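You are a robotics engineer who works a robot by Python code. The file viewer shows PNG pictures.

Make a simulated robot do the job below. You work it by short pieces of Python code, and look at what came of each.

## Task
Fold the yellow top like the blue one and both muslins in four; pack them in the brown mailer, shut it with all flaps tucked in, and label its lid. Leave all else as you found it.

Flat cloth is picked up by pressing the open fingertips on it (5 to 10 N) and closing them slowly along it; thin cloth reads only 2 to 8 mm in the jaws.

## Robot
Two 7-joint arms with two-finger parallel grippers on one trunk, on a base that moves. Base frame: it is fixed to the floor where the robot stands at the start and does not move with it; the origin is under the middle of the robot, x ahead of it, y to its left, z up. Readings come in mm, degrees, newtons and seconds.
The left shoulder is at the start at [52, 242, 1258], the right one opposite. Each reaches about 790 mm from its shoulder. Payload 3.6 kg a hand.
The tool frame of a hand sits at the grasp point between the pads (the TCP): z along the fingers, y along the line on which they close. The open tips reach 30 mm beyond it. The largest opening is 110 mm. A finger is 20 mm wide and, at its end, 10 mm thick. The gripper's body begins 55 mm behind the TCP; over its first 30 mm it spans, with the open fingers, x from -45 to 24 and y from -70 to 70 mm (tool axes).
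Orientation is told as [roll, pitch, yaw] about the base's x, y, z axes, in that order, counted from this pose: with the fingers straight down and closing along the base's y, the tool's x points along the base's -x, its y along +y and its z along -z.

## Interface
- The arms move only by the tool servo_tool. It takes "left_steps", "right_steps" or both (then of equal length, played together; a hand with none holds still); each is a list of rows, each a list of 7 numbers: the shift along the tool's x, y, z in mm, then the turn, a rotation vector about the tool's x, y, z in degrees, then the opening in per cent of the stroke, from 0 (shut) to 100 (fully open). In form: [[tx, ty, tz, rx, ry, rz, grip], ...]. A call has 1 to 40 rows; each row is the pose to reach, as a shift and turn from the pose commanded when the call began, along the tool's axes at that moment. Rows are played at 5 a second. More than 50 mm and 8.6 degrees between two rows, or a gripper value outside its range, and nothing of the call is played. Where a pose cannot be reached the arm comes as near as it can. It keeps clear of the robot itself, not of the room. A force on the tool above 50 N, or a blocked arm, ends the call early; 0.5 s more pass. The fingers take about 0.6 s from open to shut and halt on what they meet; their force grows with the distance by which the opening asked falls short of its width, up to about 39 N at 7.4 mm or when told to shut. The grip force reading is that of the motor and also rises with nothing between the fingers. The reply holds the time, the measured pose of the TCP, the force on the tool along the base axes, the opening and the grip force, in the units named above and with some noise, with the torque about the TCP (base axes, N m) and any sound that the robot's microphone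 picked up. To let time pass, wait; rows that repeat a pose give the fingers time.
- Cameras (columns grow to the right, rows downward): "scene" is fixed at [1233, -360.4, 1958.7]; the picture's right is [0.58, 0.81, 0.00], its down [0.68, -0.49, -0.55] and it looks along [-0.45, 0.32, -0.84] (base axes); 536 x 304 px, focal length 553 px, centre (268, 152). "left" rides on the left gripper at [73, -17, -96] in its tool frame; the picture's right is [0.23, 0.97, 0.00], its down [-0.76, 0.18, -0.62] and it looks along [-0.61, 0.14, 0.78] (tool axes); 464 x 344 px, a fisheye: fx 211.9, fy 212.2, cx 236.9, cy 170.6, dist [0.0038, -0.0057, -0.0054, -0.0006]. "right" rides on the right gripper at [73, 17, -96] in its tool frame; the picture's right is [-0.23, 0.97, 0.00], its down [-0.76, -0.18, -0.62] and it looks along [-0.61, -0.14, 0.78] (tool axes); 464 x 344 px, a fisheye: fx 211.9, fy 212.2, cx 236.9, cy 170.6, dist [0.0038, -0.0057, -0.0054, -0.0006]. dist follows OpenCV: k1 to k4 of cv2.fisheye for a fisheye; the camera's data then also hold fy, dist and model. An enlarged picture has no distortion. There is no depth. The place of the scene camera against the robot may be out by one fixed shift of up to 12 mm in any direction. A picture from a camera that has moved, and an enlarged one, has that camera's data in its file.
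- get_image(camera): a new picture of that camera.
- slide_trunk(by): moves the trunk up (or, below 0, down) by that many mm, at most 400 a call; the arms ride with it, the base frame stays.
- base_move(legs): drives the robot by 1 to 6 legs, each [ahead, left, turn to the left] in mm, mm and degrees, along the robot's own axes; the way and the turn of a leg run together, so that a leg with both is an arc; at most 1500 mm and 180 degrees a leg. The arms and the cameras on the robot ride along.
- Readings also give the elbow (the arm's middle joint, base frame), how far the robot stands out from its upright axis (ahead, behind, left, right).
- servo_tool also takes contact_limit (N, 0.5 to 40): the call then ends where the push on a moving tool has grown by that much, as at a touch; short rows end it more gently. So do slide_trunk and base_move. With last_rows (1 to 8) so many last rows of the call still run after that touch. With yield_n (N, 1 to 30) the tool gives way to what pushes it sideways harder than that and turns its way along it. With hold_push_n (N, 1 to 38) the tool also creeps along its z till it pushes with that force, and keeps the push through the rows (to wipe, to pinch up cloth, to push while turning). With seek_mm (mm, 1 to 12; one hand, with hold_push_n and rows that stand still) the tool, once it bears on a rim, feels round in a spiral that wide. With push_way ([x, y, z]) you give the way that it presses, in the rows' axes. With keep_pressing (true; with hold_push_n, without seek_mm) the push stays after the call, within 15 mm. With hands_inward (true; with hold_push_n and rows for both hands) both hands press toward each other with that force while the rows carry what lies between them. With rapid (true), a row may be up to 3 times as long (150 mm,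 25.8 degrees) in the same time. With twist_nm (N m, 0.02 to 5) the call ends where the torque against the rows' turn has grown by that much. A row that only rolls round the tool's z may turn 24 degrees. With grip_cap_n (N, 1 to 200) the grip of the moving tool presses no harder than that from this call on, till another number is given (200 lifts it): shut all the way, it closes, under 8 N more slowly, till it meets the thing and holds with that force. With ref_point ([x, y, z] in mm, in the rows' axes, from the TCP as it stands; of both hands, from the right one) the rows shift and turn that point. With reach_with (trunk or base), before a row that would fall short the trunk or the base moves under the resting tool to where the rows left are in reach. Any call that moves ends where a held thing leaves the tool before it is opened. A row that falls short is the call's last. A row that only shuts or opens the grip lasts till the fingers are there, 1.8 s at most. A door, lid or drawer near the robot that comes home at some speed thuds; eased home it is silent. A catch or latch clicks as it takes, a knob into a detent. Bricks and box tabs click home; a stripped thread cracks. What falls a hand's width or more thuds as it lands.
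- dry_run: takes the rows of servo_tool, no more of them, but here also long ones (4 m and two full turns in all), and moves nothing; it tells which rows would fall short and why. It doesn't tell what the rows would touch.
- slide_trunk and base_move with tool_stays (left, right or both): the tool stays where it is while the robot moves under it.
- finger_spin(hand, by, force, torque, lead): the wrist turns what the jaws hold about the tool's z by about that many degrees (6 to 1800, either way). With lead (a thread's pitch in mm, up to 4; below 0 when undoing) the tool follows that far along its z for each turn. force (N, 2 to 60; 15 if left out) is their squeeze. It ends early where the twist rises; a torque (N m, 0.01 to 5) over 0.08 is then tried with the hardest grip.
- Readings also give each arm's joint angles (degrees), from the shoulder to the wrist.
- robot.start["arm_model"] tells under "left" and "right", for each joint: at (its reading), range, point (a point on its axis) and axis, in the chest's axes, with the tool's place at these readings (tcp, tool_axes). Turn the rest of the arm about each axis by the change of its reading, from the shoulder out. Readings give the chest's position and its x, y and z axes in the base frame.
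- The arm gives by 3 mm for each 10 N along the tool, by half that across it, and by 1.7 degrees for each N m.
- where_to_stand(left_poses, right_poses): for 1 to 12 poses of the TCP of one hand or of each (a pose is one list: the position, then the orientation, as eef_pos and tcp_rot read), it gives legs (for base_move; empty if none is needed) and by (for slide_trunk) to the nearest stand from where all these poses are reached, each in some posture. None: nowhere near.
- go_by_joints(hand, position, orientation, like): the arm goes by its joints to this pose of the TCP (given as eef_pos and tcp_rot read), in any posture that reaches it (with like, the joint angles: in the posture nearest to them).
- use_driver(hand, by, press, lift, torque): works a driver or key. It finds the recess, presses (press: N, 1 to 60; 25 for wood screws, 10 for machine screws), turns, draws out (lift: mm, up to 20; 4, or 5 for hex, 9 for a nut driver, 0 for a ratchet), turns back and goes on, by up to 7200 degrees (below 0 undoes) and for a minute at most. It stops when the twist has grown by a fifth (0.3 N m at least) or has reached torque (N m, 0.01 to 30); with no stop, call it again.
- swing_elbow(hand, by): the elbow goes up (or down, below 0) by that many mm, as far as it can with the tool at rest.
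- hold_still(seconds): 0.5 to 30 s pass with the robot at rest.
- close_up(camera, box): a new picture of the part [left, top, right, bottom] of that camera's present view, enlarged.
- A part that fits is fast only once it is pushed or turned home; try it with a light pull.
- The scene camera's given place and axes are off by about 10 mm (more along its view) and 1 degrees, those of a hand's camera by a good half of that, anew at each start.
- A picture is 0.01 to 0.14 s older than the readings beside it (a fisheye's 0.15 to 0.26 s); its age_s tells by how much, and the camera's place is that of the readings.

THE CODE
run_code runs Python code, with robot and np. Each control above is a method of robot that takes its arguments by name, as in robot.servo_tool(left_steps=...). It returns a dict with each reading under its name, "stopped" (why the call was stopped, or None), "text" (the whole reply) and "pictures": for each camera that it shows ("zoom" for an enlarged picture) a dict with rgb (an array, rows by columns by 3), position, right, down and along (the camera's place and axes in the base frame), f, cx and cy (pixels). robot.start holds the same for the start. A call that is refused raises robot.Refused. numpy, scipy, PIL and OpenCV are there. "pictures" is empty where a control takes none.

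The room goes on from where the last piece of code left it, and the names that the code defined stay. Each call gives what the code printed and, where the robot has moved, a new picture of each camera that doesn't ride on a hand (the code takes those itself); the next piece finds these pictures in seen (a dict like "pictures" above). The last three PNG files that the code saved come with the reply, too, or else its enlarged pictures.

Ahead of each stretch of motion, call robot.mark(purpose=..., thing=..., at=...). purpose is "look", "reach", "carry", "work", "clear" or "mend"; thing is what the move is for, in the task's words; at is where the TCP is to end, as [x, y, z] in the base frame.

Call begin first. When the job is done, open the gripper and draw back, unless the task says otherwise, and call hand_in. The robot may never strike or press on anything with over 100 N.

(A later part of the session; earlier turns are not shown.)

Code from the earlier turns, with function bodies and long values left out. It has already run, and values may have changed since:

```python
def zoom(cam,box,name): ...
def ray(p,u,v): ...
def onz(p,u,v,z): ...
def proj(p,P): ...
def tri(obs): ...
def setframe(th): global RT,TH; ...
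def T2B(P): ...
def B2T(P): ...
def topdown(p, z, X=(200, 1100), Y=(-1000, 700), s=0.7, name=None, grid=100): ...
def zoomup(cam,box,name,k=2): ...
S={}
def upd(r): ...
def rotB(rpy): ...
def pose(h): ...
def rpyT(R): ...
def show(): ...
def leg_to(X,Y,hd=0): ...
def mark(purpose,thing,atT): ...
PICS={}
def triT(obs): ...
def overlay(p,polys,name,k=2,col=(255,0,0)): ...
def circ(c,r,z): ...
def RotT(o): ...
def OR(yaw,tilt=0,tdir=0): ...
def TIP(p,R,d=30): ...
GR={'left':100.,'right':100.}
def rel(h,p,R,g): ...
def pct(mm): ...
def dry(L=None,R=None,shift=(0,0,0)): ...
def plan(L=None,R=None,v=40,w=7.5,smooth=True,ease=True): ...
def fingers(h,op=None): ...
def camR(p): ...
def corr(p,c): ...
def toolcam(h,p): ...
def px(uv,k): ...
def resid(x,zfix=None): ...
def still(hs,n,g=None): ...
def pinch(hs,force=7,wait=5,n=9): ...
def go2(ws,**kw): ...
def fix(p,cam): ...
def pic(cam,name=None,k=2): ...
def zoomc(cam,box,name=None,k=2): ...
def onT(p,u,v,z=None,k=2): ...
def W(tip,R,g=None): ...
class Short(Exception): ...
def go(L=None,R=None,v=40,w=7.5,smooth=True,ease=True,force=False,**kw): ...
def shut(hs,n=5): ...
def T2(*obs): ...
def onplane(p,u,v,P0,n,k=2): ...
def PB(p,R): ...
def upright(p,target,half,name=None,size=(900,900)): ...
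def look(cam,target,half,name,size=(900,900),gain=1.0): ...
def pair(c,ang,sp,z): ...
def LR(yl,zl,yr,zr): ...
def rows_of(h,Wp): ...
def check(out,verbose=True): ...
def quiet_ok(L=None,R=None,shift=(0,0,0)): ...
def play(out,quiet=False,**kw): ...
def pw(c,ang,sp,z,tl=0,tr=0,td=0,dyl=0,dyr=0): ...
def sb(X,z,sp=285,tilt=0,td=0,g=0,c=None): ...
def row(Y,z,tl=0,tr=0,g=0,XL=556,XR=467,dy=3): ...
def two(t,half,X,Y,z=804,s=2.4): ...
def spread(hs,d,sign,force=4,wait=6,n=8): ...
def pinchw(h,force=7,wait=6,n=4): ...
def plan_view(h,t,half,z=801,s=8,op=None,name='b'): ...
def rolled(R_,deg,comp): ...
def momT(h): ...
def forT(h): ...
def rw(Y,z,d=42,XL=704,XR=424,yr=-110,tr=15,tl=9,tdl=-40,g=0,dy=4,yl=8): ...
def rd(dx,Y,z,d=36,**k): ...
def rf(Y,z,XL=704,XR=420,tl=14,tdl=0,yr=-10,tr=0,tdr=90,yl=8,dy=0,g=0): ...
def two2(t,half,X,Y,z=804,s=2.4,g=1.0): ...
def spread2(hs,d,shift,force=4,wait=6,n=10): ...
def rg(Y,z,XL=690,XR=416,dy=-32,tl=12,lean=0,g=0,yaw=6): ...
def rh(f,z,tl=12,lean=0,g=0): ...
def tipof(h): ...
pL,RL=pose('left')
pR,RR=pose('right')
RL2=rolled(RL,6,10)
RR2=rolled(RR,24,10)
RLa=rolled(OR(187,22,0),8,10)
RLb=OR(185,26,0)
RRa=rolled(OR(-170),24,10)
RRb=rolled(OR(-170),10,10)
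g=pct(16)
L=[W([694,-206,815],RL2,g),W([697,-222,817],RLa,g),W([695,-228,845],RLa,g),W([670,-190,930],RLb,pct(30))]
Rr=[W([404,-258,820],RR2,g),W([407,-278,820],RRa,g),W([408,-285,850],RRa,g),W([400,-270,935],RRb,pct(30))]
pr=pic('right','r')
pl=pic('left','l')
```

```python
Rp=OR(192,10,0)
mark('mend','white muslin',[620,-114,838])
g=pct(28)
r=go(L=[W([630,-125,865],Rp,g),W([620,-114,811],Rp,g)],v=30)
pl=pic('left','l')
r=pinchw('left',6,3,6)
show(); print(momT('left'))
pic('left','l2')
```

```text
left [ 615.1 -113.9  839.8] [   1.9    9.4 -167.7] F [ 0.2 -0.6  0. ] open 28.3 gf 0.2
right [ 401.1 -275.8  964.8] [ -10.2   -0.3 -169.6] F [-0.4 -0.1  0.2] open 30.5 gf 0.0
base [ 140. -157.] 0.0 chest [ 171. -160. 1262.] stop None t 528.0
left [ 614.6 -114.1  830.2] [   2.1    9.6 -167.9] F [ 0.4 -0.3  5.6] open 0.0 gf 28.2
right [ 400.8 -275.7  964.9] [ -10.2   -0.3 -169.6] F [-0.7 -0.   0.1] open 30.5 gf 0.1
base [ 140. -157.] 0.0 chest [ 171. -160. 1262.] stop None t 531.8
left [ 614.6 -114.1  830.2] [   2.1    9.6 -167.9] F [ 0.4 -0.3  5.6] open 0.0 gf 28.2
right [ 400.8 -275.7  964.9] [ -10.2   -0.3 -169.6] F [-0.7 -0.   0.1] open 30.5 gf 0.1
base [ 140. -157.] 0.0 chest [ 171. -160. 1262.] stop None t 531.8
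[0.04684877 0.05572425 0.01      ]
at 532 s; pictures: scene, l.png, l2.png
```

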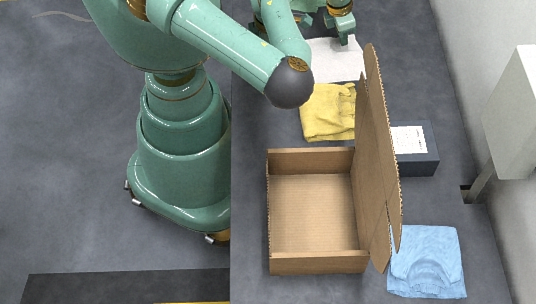

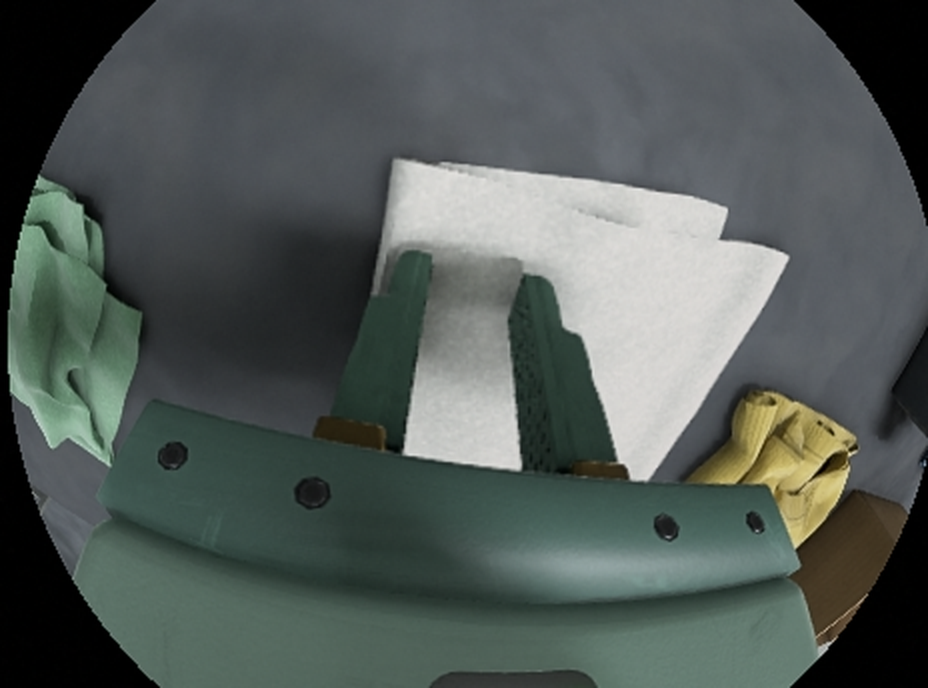

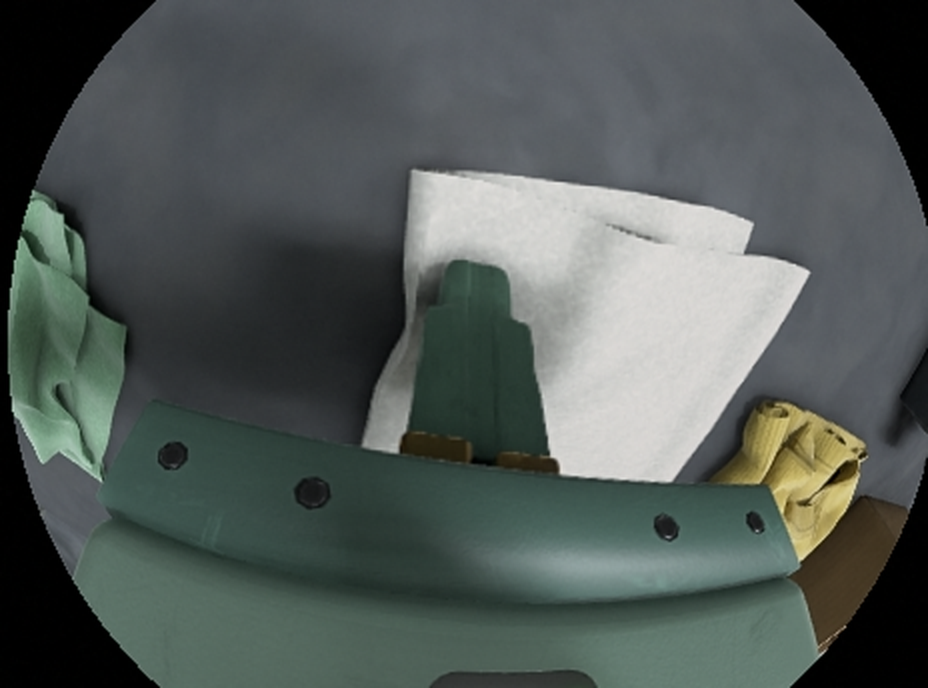

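```python
def dragT(h,dT,force,n,g=None):
    p,R=pose(h); M=RotT(R); g=GR[h] if g is None else g
    d=M.T@np.array(dT,float); way=(M.T@np.array([0,0,-1.])).tolist()
    rows=[list(d*(i+1)/n)+[0,0,0,g] for i in range(n)]
    rows=[[float(x) for x in r] for r in rows]
    GR[h]=g
    r=robot.servo_tool(**{h+'_steps':rows},hold_push_n=force,push_way=way)
    upd(r); return r
pl=pic('left','l0'); print(onT(pl,752,223,803),onT(pl,809,271,803),onT(pl,413,169,805))
r=dragT('left',[-6,24,0],4,6)
pl=pic('left','l2')
```

```text
[ 685.9 -195.4  803. ] [ 687.4 -239.5  803. ] [647.4 -82.2 805. ]
at 534 s; pictures: scene, l0.png, l2.png
```

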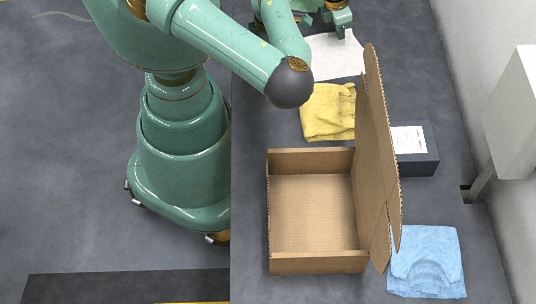

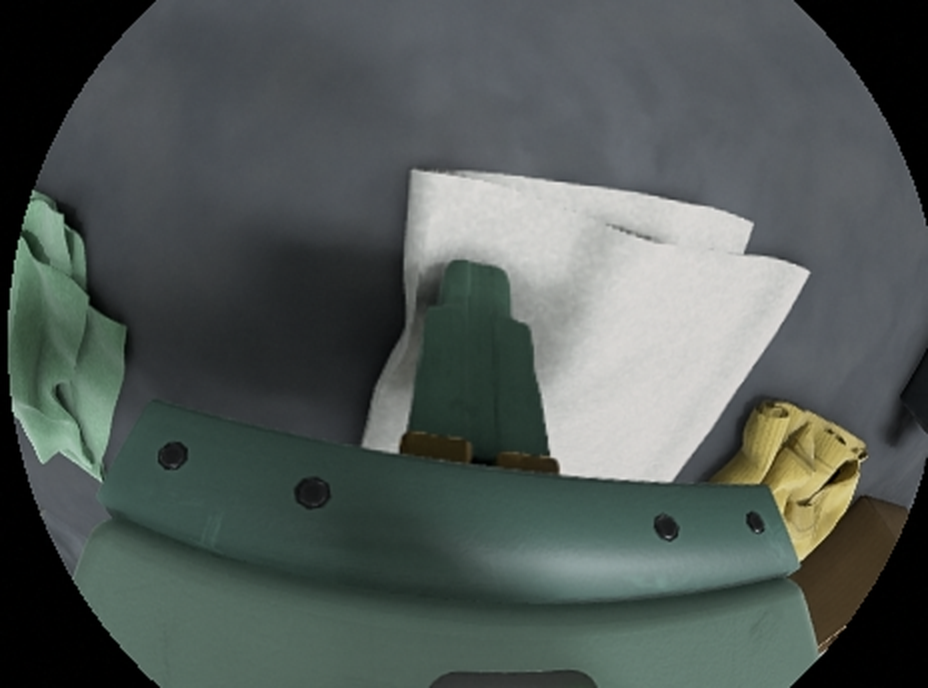

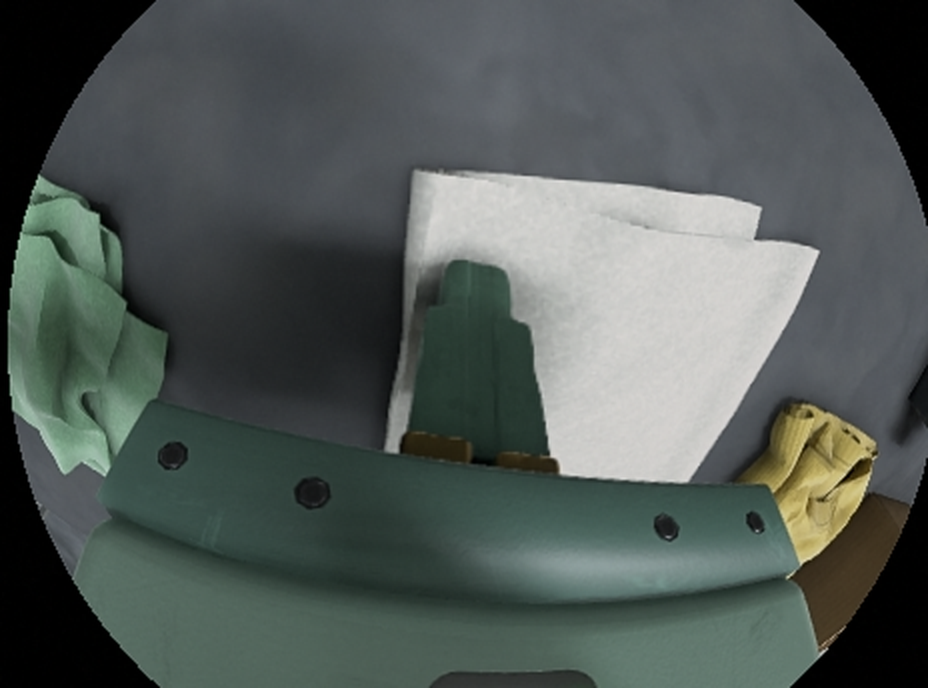

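```python
pl=PICS.get('l2',None) if False else pic('left','l0')
print(onT(pl,760,207,803),onT(pl,819,251,803),onT(pl,414,169,805), tipof('left'))
Rp=OR(192,10,12); g=pct(30)
t0=tipof('left')
mark('mend','white muslin',[610,-120,838])
r=go(L=[W(t0+[0,-3,14],Rp,0),W([616,-112,820],Rp,g),W([616,-120,810],Rp,g)],v=12)
r=dragT('left',[0,0,0],7,5)
show(); print(momT('left'),forT('left'))
pic('left','l2')
```

```text
[ 687.3 -171.5  803. ] [ 691.9 -215.2  803. ] [641.8 -58.8 805. ] [614.20536999 -90.25589072 800.83998492]
left [ 610.7 -121.1  837.6] [   0.    10.  -167.8] F [ 0.3 -0.3  0.5] open 29.7 gf 0.1
right [ 401.1 -275.8  964.8] [ -10.2   -0.3 -169.6] F [-0.5 -0.1  0.7] open 30.5 gf 0.1
base [ 140. -157.] 0.0 chest [ 171. -160. 1262.] stop None t 534.9
left [ 610.4 -120.6  830.2] [ 1.000e-01  1.010e+01 -1.678e+02] F [0.3 1.  8.3] open 29.7 gf 0.0
right [ 400.4 -275.6  965.1] [ -10.2   -0.3 -169.6] F [-0.6 -0.2  0.5] open 30.5 gf 0.1
base [ 140. -157.] 0.0 chest [ 170. -160. 1263.] stop None t 536.1
[0.11066837 0.0505224  0.01      ] [0.27179503 1.02768062 8.3       ]
at 536 s; pictures: scene, l0.png, l2.png
```

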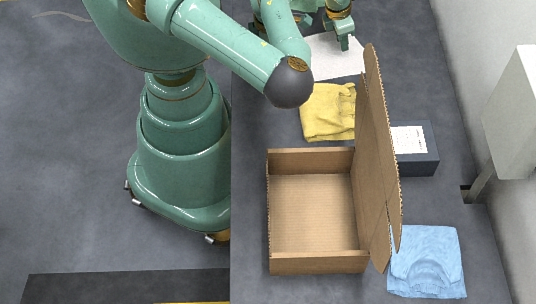

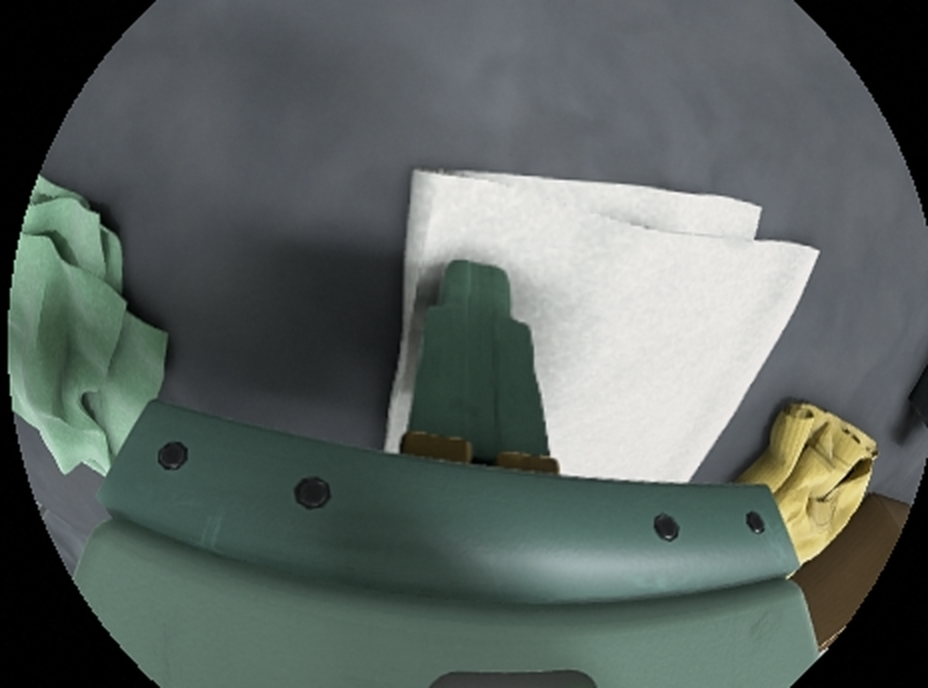

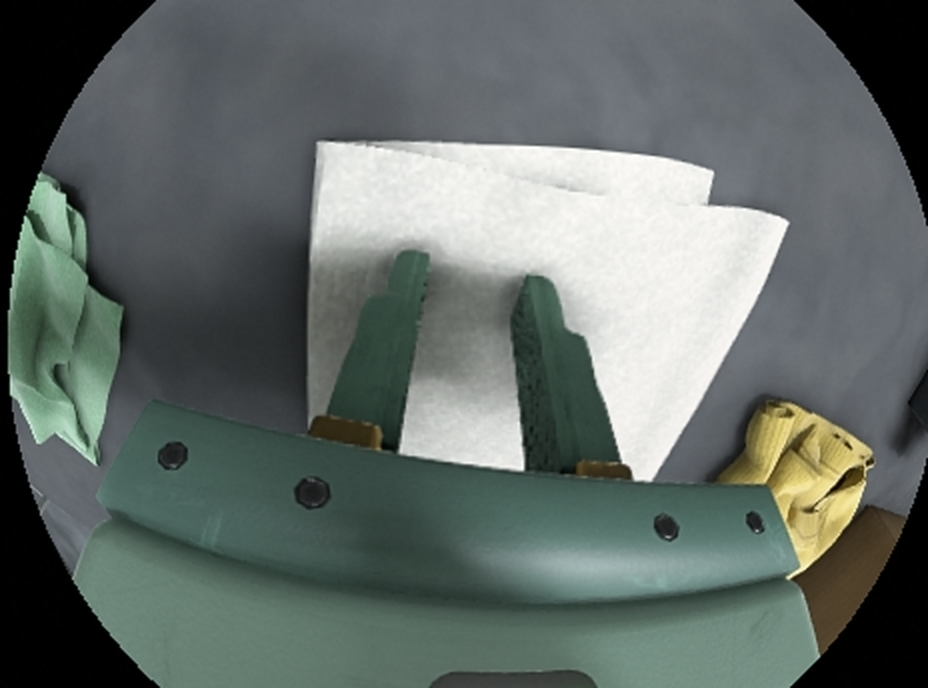

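```python
def pinchr(h,force,rolldeg,compass,n=6,pre=2):
    p,R=pose(h); M=RotT(R); g0=GR[h]
    ax=M.T@np.array([np.cos(np.radians(compass)),np.sin(np.radians(compass)),0])*rolldeg
    way=(M.T@np.array([0,0,-1.])).tolist()
    rows=[[0,0,0,*ax,g0]]*pre+[[0,0,0,*ax,g0*(1-(i+1)/n)] for i in range(n)]+[[0,0,0,*ax,0]]
    rows=[[float(x) for x in r] for r in rows]
    GR[h]=0.
    r=robot.servo_tool(**{h+'_steps':rows},hold_push_n=force,push_way=way)
    upd(r); return r
r=pinchr('left',7.5,0.8,12)
show(); print(momT('left'),forT('left'))
pic('left','l2')
```

```text
left [ 610.6 -120.6  830.2] [  -0.7   10.2 -167.9] F [0.1 0.7 8.8] open 1.7 gf 38.5
right [ 400.7 -275.7  965.1] [ -10.2   -0.3 -169.6] F [-0.4 -0.1  0.1] open 30.5 gf 0.1
base [ 140. -157.] 0.0 chest [ 171. -160. 1262.] stop None t 539.4
[0.0385584  0.05013233 0.        ] [0.13492233 0.69411524 8.8       ]
at 539 s; pictures: scene, l2.png
```

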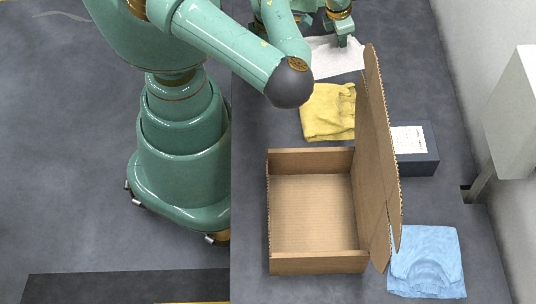

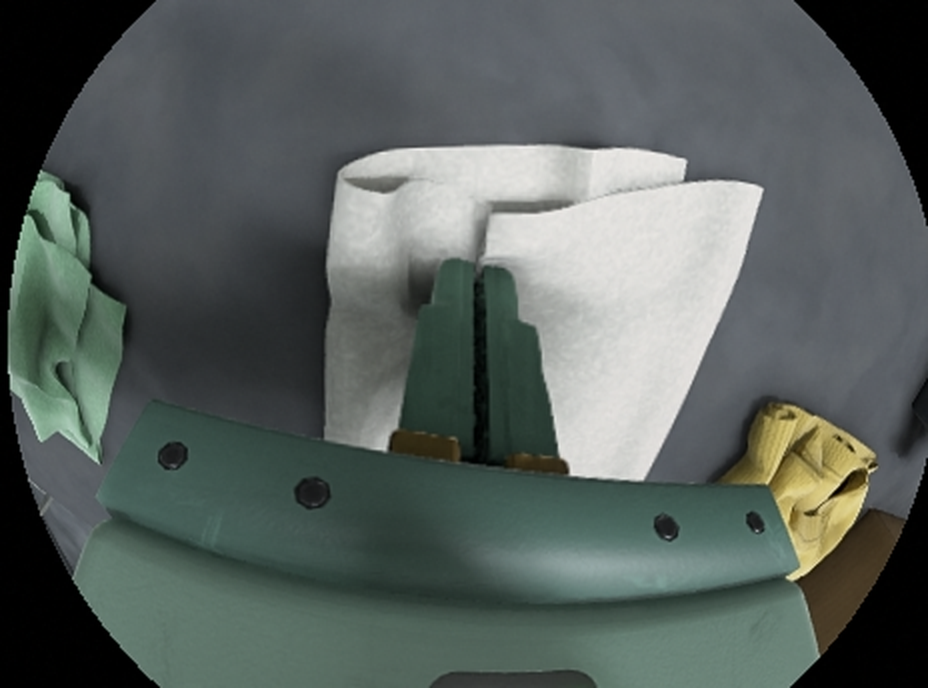

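```python
pl=pic('left','l0'); print('low',onT(pl,686,159,803),'up',onT(pl,763,187,803))
t0=tipof('left'); pL,RL=pose('left')
r=go(L=[W(t0+[0,3,16],RL),W(t0+[-3,34,20],RL)],v=10)
pl=pic('left','l2')
topdown(pl,803,X=(500,760),Y=(-280,20),s=2.5,name='tl',grid=50)
```

```text
low [ 685.3 -160.6  803. ] up [ 695.3 -193.2  803. ]
left [606.8 -86.2 847.1] [  -0.7   10.1 -168. ] F [ 0.1 -0.4 -0.1] open 1.7 gf 38.7
right [ 401.1 -275.8  964.9] [ -10.2   -0.3 -169.6] F [-0.8 -0.1  0.1] open 30.5 gf 0.0
base [ 140. -157.] 0.0 chest [ 171. -160. 1262.] stop None t 541.1
at 541 s; pictures: scene, l0.png, l2.png, tl.png
```

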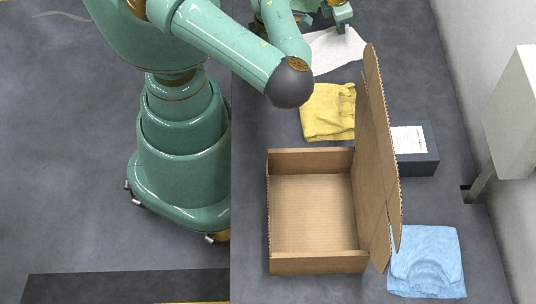

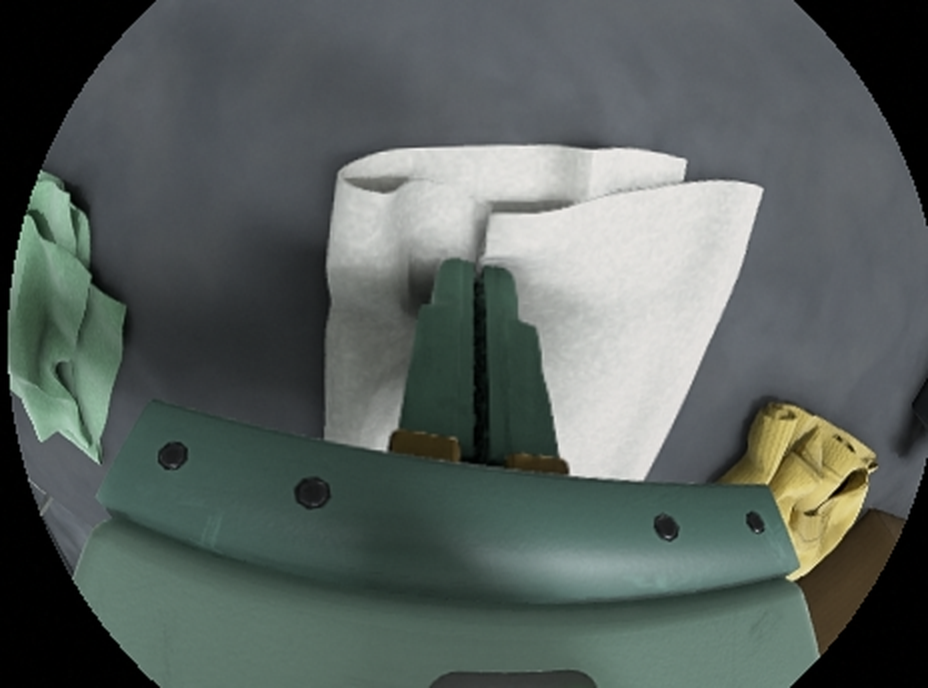

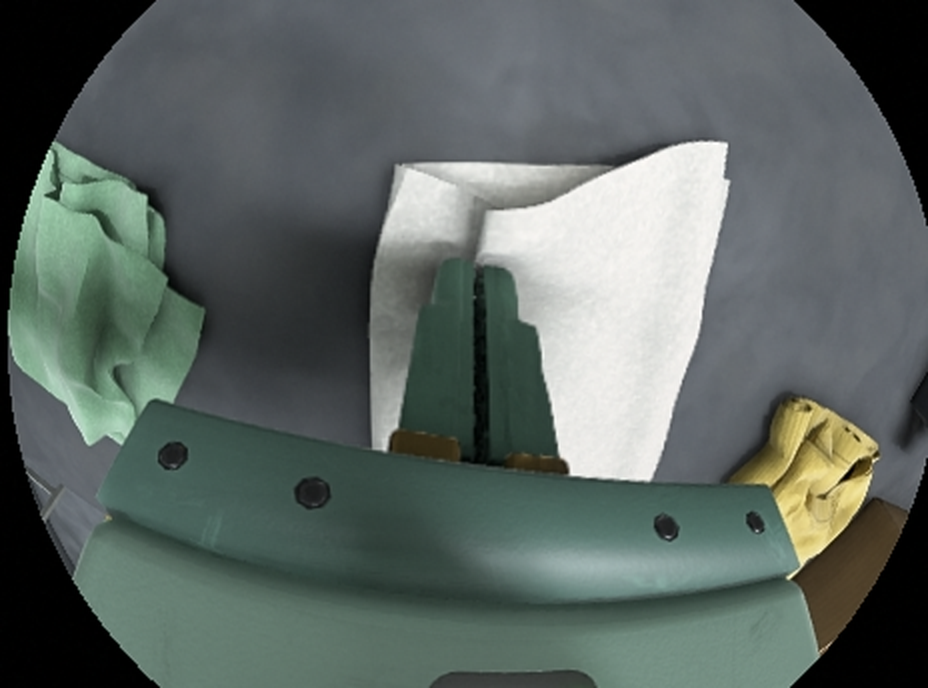

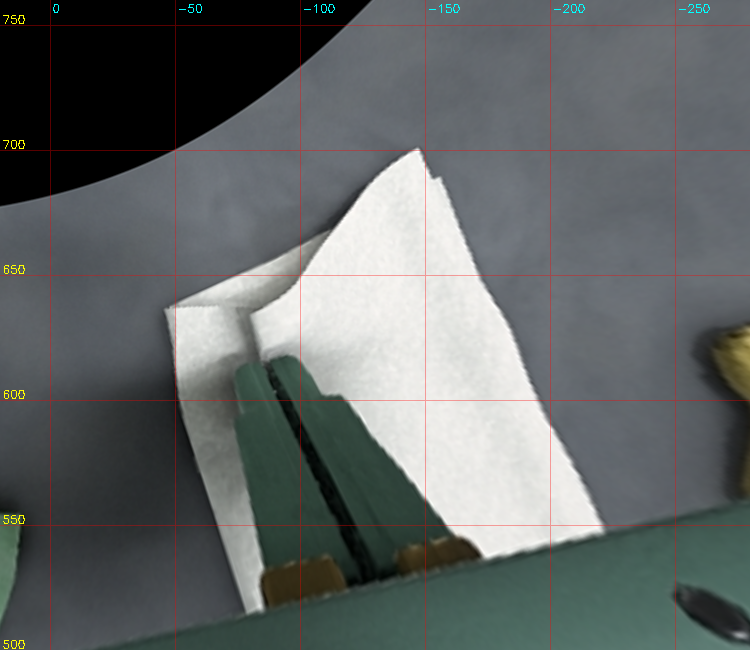

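```python
t0=tipof('left'); pL,RL=pose('left')
r=go(L=[W(t0+[-1,4,-12],RL)],v=8)
def spread1(h,d,dirT,force,n=6,pre=3):
    p,R=pose(h); M=RotT(R)
    sh=M.T@(np.array(dirT,float)*d/2); way=(M.T@np.array([0,0,-1.])).tolist()
    rows=[[0,0,0,0,0,0,GR[h]]]*pre+[[*(sh*(i+1)/n),0,0,0,pct(d*(i+1)/n)] for i in range(n)]
    rows+= [rows[-1]]
    rows=[[float(x) for x in r] for r in rows]; GR[h]=pct(d)
    r=robot.servo_tool(**{h+'_steps':rows},hold_push_n=force,push_way=way); upd(r); return r
r=spread1('left',36,[-np.sin(np.radians(12)),np.cos(np.radians(12)),0],4)
show()
pl=pic('left','l2')
topdown(pl,803,X=(500,760),Y=(-280,20),s=2.5,name='tl',grid=50)
```

```text
left [606.7 -82.8 835. ] [  -0.7   10.1 -168. ] F [ 0.2 -0.7  0.3] open 1.7 gf 39.1
right [ 401.3 -275.4  964.6] [ -10.2   -0.3 -169.6] F [-0.8 -0.1  0.4] open 30.5 gf 0.1
base [ 140. -157.] 0.0 chest [ 171. -160. 1262.] stop None t 541.9
left [602.8 -65.2 834.6] [  -0.7   10.1 -168. ] F [ 0.1 -0.3  0.1] open 35.8 gf 0.0
right [ 401.3 -275.5  964.6] [ -10.2   -0.3 -169.6] F [-0.5  0.2  0.5] open 30.5 gf 0.1
base [ 140. -157.] 0.0 chest [ 171. -160. 1262.] stop None t 544.4
at 544 s; pictures: scene, l2.png, tl.png
```

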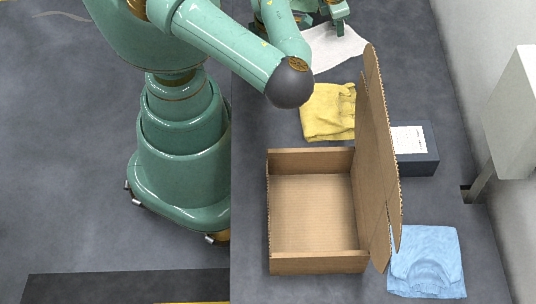

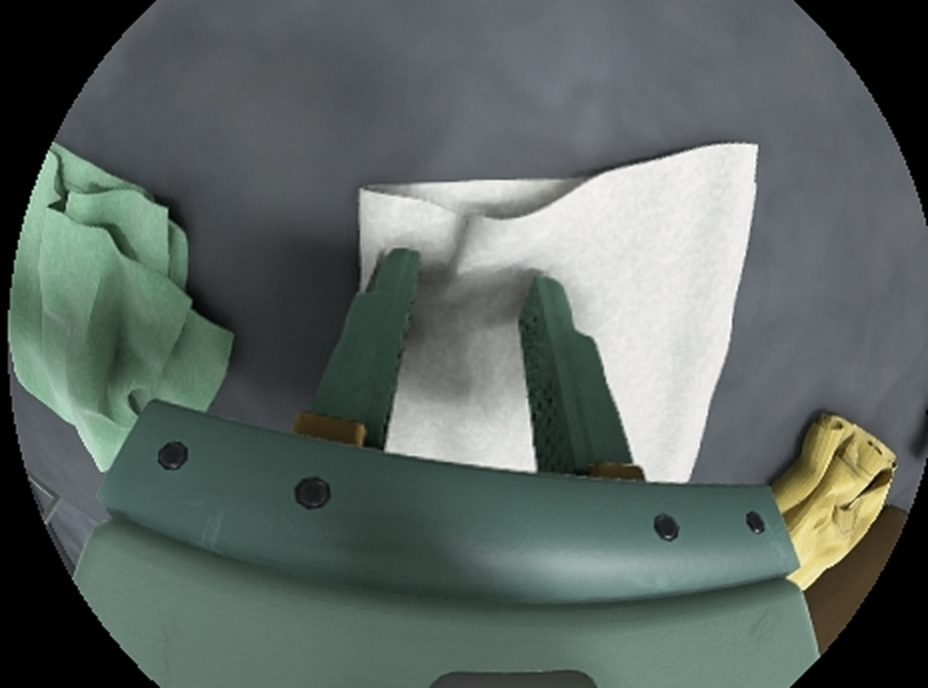

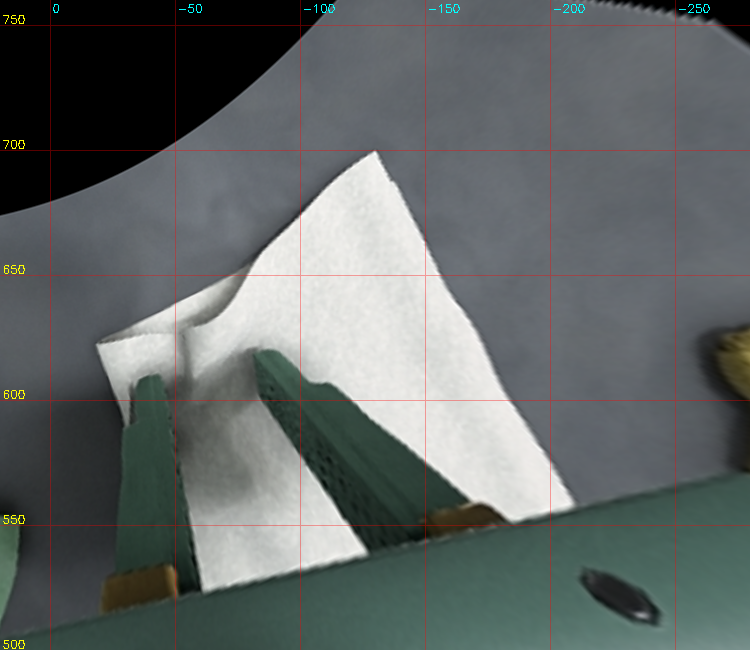

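```python
t0=tipof('left'); pL,RL=pose('left')
rot=22
c=np.array([513,-137.]); ac=np.array([-np.sin(np.radians(rot)),np.cos(np.radians(rot))])
g=pct(50)
def side(c,rot,z,half=48,lean=5,g=None,pitch=0,rollL=0,rollR=0):
    """two hands side by side across direction rot; pitch>0: fingers point along +rot"""
    ac=np.array([-np.sin(np.radians(rot)),np.cos(np.radians(rot))]); c=np.array(c,float)
    zl,zr=(z-2.5,z+2.5)
    RL_=rolled(OR(270+rot,lean,rot-90),-(pitch+rollL),rot+90)
    RR_=rolled(OR(-270+rot,lean,rot+90),-(pitch+rollR),rot+90)
    return (W([*(c+ac*half),zl],RL_,g),W([*(c-ac*half),zr],RR_,g))
print(RotT(side(c,0,900,pitch=20)[0][1])[:,2])
mark('reach','white muslin',[494,-93,910])
w1=(W(t0+[-4,0,40],RL,pct(40)),W([410,-268,935],OR(-180),pct(36)))
w2=(W([545,-50,885],OR(245,6,0),g),W([480,-235,915],OR(-215,2,110),g))
w3=side(c,rot,885,half=56,g=g)
r=go2([w1,w2,w3],v=[20,35,35])
two2([513,-137,803],200,(320,740),(-320,40),803,2.2,1.0) if False else None
pl=pic('left','l'); pr=pic('right','r')
topdown(pl,803,X=(300,740),Y=(-320,40),s=2.2,name='tl',grid=50)
topdown(pr,803,X=(300,740),Y=(-320,40),s=2.2,name='tr',grid=50)
```

```text
[ 0.34071865 -0.08715574 -0.93611681]
left [491.3 -82.7 912.3] [ -0.1  -4.7 -68. ] F [ 0.3 -0.6  0. ] open 50.4 gf 0.1
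right [ 534.4 -191.4  917.5] [  0.   -4.8 111.7] F [-0.7  0.1  0.2] open 51.0 gf 0.1
base [ 140. -157.] 0.0 chest [ 171. -160. 1263.] stop None t 548.4
at 548 s; pictures: scene, r.png, tl.png, tr.png
```

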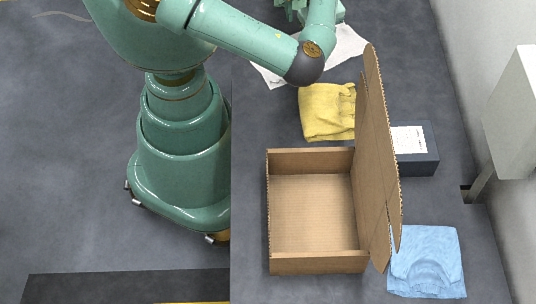

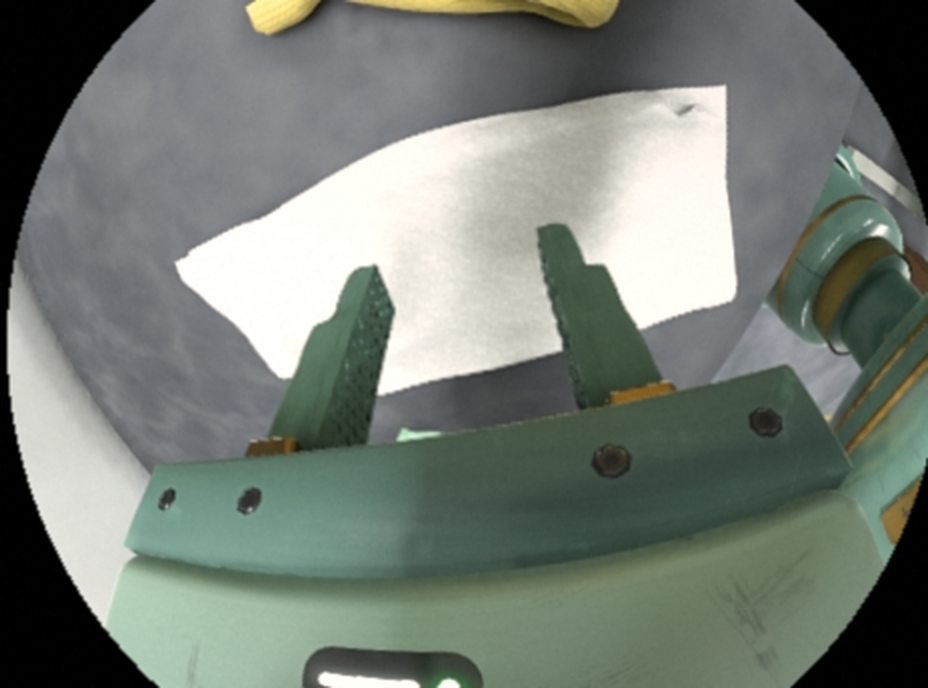

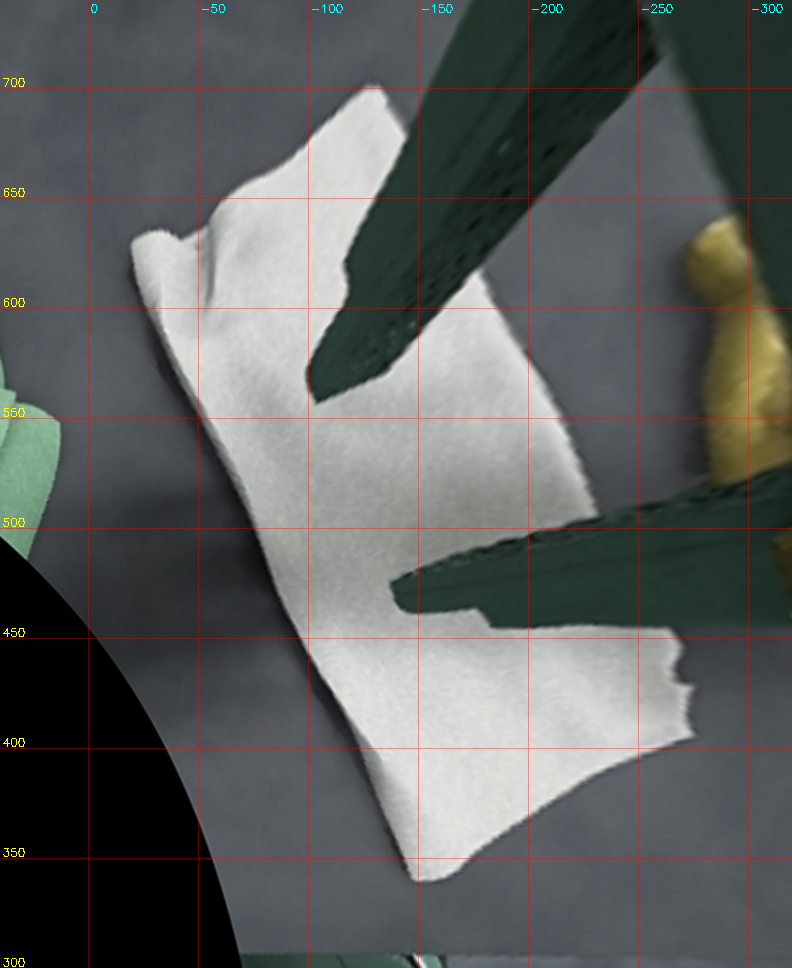

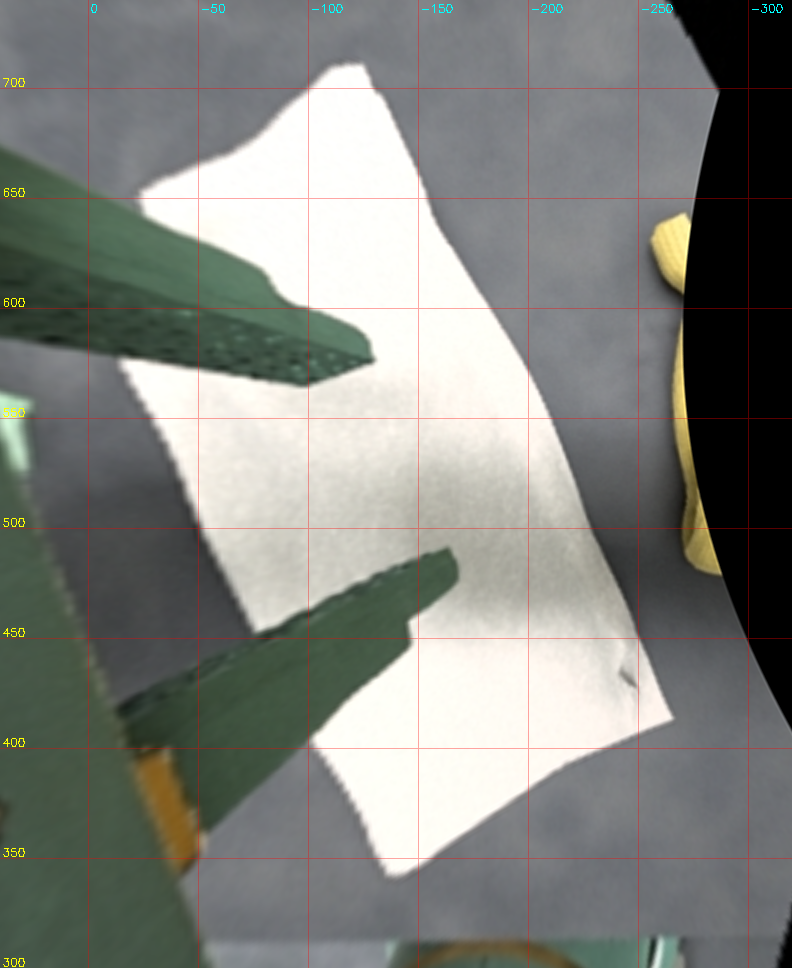

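```python
rot=28
wl,wr=side([524,-140],rot,811,half=46,g=pct(52))
RLs=wl[1]; RRs=wr[1]
mark('reach','white muslin',[497,-101,831])
r=go(L=[W([497,-101,808],RLs,pct(52))],R=[W([551,-178,813],RRs,pct(52))],v=22)
m0={h:momT(h).copy() for h in('left','right')}; f0={h:forT(h).copy() for h in('left','right')}
rows=lambda h,n:[[0,0,0,0,0,0,GR[h]]]*n
r=robot.servo_tool(left_steps=rows('left',5),right_steps=rows('right',5),hold_push_n=10); upd(r)
show()
def cop(h):
    p,R=pose(h); M=RotT(R); F=M.T@(forT(h)-f0[h]); T=M.T@(momT(h)-m0[h])*1000
    T=T-np.cross([0,0,30],F)
    return dict(F=F.round(1),y=round(T[0]/F[2],1),x=round(-T[1]/F[2],1),yT=M[:,1].round(2))
print(cop('left'),cop('right'))
```

```text
left [495.8 -98.2 838.3] [  0.2  -5.  -62. ] F [ 0.3 -0.5  0.2] open 50.4 gf 0.0
right [ 552.4 -180.7  842.7] [ 1.00e-01 -4.90e+00  1.18e+02] F [-0.4  0.6  0.5] open 51.0 gf 0.1
base [ 140. -157.] 0.0 chest [ 171. -160. 1263.] stop None t 549.9
left [495.7 -99.7 831.5] [ -0.4  -5.  -61.9] F [0.6 0.7 8.1] open 49.8 gf 0.1
right [ 552.  -179.5  835.1] [ -0.3  -4.7 117.9] F [ 0.1 -1.2 11.2] open 51.0 gf 0.0
base [ 140. -157.] 0.0 chest [ 170. -160. 1262.] stop None t 551.5
{'F': array([ 0.2,  0.8, -8. ]), 'y': np.float64(-24.6), 'x': np.float64(11.0), 'yT': array([ 0.88,  0.47, -0.01])} {'F': array([  1. ,   0.3, -10.8]), 'y': np.float64(-10.9), 'x': np.float64(2.8), 'yT': array([-0.88, -0.47, -0.01])}
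at 552 s; pictures: scene
```

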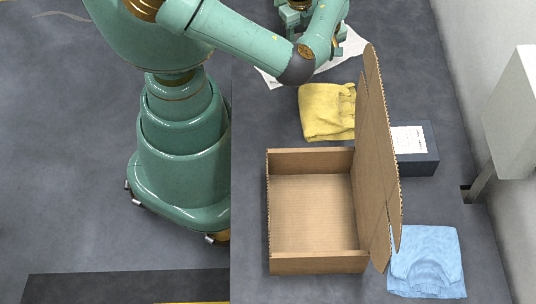

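```python
def pinch2(force,rx,n=8,pre=3):
    kw={}
    for h,a in rx.items():
        g0=GR[h]
        kw[h+'_steps']=[[0,0,0,a,0,0,float(g0)]]*pre+[[0,0,0,a,0,0,float(g0*(1-(i+1)/n))] for i in range(n)]+[[0,0,0,a,0,0,0.]]
        GR[h]=0.
    r=robot.servo_tool(**kw,hold_push_n=force); upd(r); return r
r=pinch2(10,dict(left=1.1,right=0.4))
show()
pic('left','l');pic('right','r')
```

```text
left [ 496.8 -100.   831.4] [ -1.1  -5.3 -61.8] F [ 1.3 -1.4 10.1] open 2.8 gf 15.7
right [ 551.3 -179.   835.1] [ -0.6  -4.7 118.3] F [-1.4  0.5 10.1] open 7.3 gf 5.1
base [ 140. -157.] 0.0 chest [ 170. -160. 1262.] stop None t 560.3
at 560 s; pictures: scene, l.png, r.png
```

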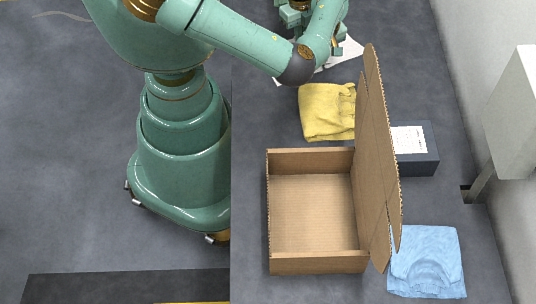

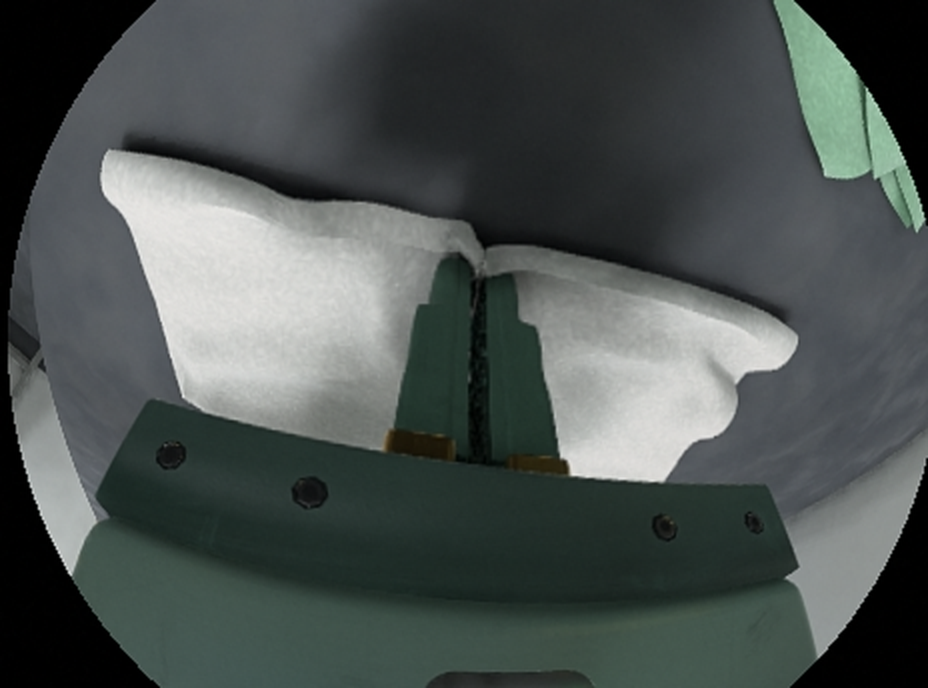

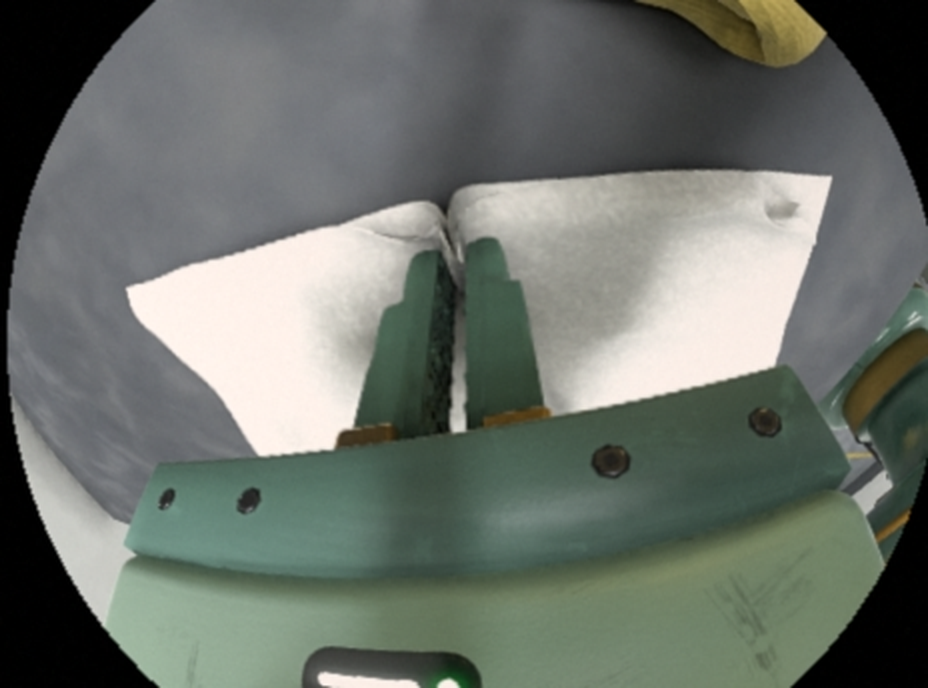

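```python
r=shut(('left','right'),2)
show()
tl,tr=tipof('left'),tipof('right')
mark('work','white muslin',[497,-101,880])
r=go(L=[W(tl+[0,0,45],RLs,0)],R=[W(tr+[0,0,45],RRs,0)],v=14)
pic('left','l');pic('right','r')
```

```text
left [ 496.8 -100.   831.4] [ -1.1  -5.3 -61.8] F [ 1.2 -1.5 10.1] open 2.8 gf 16.0
right [ 551.3 -179.   835.1] [ -0.6  -4.7 118.3] F [-1.4  0.4  9.7] open 7.3 gf 5.3
base [ 140. -157.] 0.0 chest [ 170. -160. 1262.] stop None t 560.8
left [ 496.8 -100.   831.4] [ -1.1  -5.3 -61.8] F [ 1.2 -1.5 10.1] open 2.8 gf 16.0
right [ 551.3 -179.   835.1] [ -0.6  -4.7 118.3] F [-1.4  0.4  9.7] open 7.3 gf 5.3
base [ 140. -157.] 0.0 chest [ 170. -160. 1262.] stop None t 560.8
left [ 495.9 -100.1  872. ] [ -0.2  -4.7 -61.9] F [ 0.4 -1.  -0.1] open 2.5 gf 15.8
right [ 552.9 -179.6  874.8] [  0.3  -5.2 117.7] F [-0.9  1.   0.6] open 2.8 gf 34.8
base [ 140. -157.] 0.0 chest [ 171. -160. 1262.] stop None t 562.3
at 562 s; pictures: scene, l.png, r.png
```

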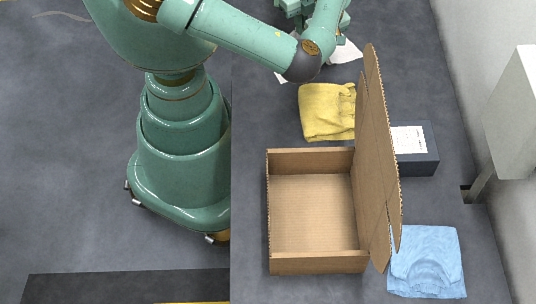

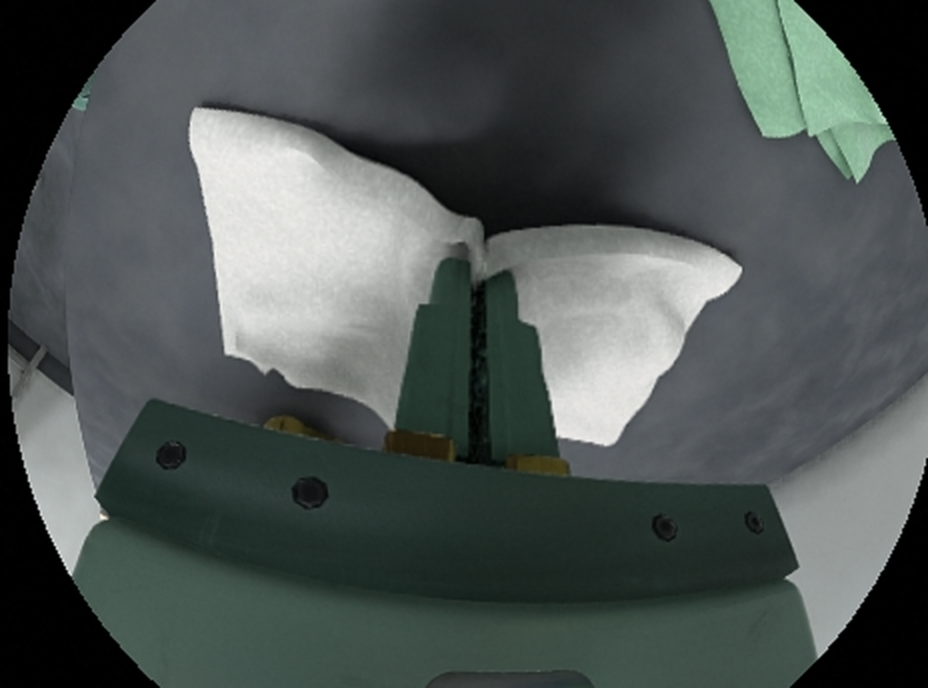

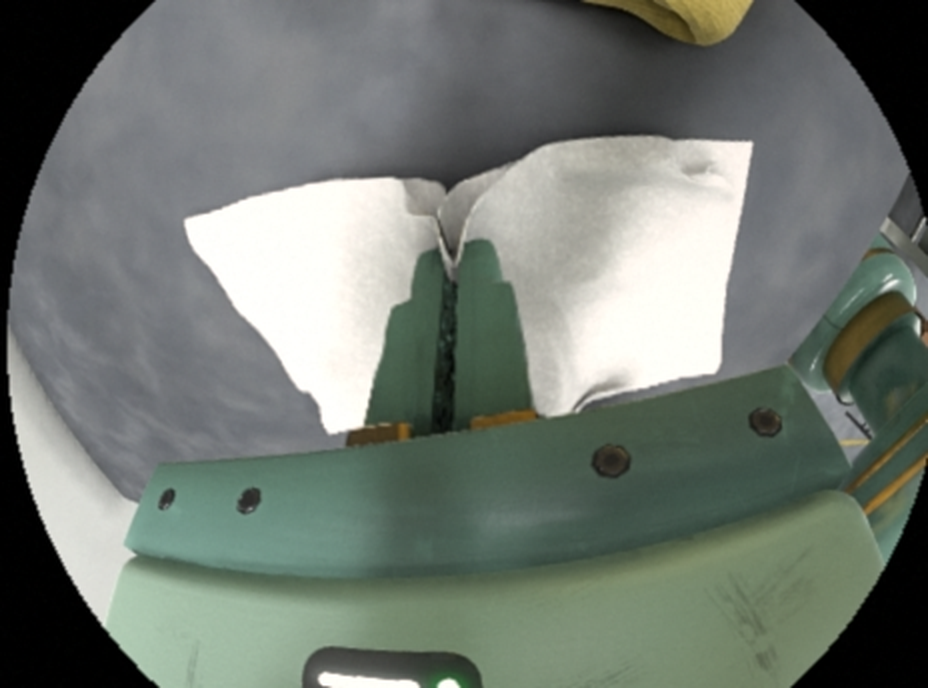

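```python
tl,tr=tipof('left'),tipof('right'); c=(tl+tr)[:2]/2; d=tl-tr
print(c,np.hypot(*d[:2]),np.degrees(np.arctan2(-d[0],d[1])))
# keep the relative pose of the hands rigid
pL,RL=pose('left'); pR,RR=pose('right')
from scipy.spatial.transform import Rotation as Rot
def side2(c,rot,z,pitch=0,half=46,g=0,lean=5,dy=-4):
    a,b=side(c,rot,z,half=half,lean=lean,g=g,pitch=pitch)
    return ((a[0]+np.array([-2,dy,0]),)+tuple(a[1:]), (b[0]+np.array([2,-dy,0])*np.array([1,0.5,1]),)+tuple(b[1:]))
for z in (900,):
    a,b=side2(c,28,z,half=50); print(a[0],b[0],pL,pR)
print(S.keys() if hasattr(S,'keys') else S)
```

```text
[ 524.20487221 -139.83160478] 92.70460862594534 36.03941249809124
[497.50377979 -97.37560654 927.38584094] [ 550.90596463 -184.28760302  932.38584094] [ 495.86844513 -100.13283737  872.        ] [ 552.8788163  -179.64697184  874.8       ]
dict_keys(['stopped', 'time', 'left_eef_pos', 'left_tcp_rot', 'left_force', 'left_moment', 'left_opening', 'left_grip_force', 'left_joint angles', 'left_elbow', 'right_eef_pos', 'right_tcp_rot', 'right_force', 'right_moment', 'right_opening', 'right_grip_force', 'right_joint angles', 'right_elbow', 'trunk travel left (down, up)', 'robot x, y, heading', 'stands out', 'chest position', 'chest axes', 'arm_model', 'taken', "left joints allow a turn about the tool's z of", "right joints allow a turn about the tool's z of", 'left_mean force', 'right_mean force', 'stopped in row 14 (right hand)', 'stopped in row 5 (right hand)', 'right hand out of reach, approached as far as the arm can', 'left hand out of reach, approached as far as the arm can', 'stopped in row 7 (right hand)', 'left_still pressing with', 'stopped in row 9 (right hand)', 'stopped in row 9 (left hand)', 'stopped in row 4 (left hand)', 'stopped in row 5 (left hand)'])
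at 562 s; pictures: none, as the robot has not moved
```

```python
def side2(c,rot,z,pitch=0,half=48,g=0,lean=5):
    a,b=side(c,rot,z,half=half,lean=lean,g=g,pitch=pitch)
    return ((a[0]+np.array([-2.5,-4,0]),)+tuple(a[1:]), (b[0]+np.array([2.5,4,0]),)+tuple(b[1:]))
mark('work','white muslin',[485,-110,1075])
ws=[side2([524,-140],29,890),side2([522,-141],28,938),side2([512,-148],14,990,pitch=7),side2([500,-157],0,1050,pitch=15)]
r=go2(ws,v=[16,16,22,25])
pic('left','l');pic('right','r'); zoomc('scene',[220,0,420,113],'s0')
```

```text
left [ 488.9 -109.9 1075.9] [ 15.4  -4.6 -91.3] F [ 0.2 -0.6 -0.7] open 2.5 gf 15.6
right [ 493.7 -204.2 1081.6] [-15.2  -5.1  91.7] F [-0.8  0.7  0.1] open 2.8 gf 34.9
base [ 140. -157.] 0.0 chest [ 171. -160. 1262.] stop None t 565.4
at 566 s; pictures: scene, l.png, r.png, s0.png
```

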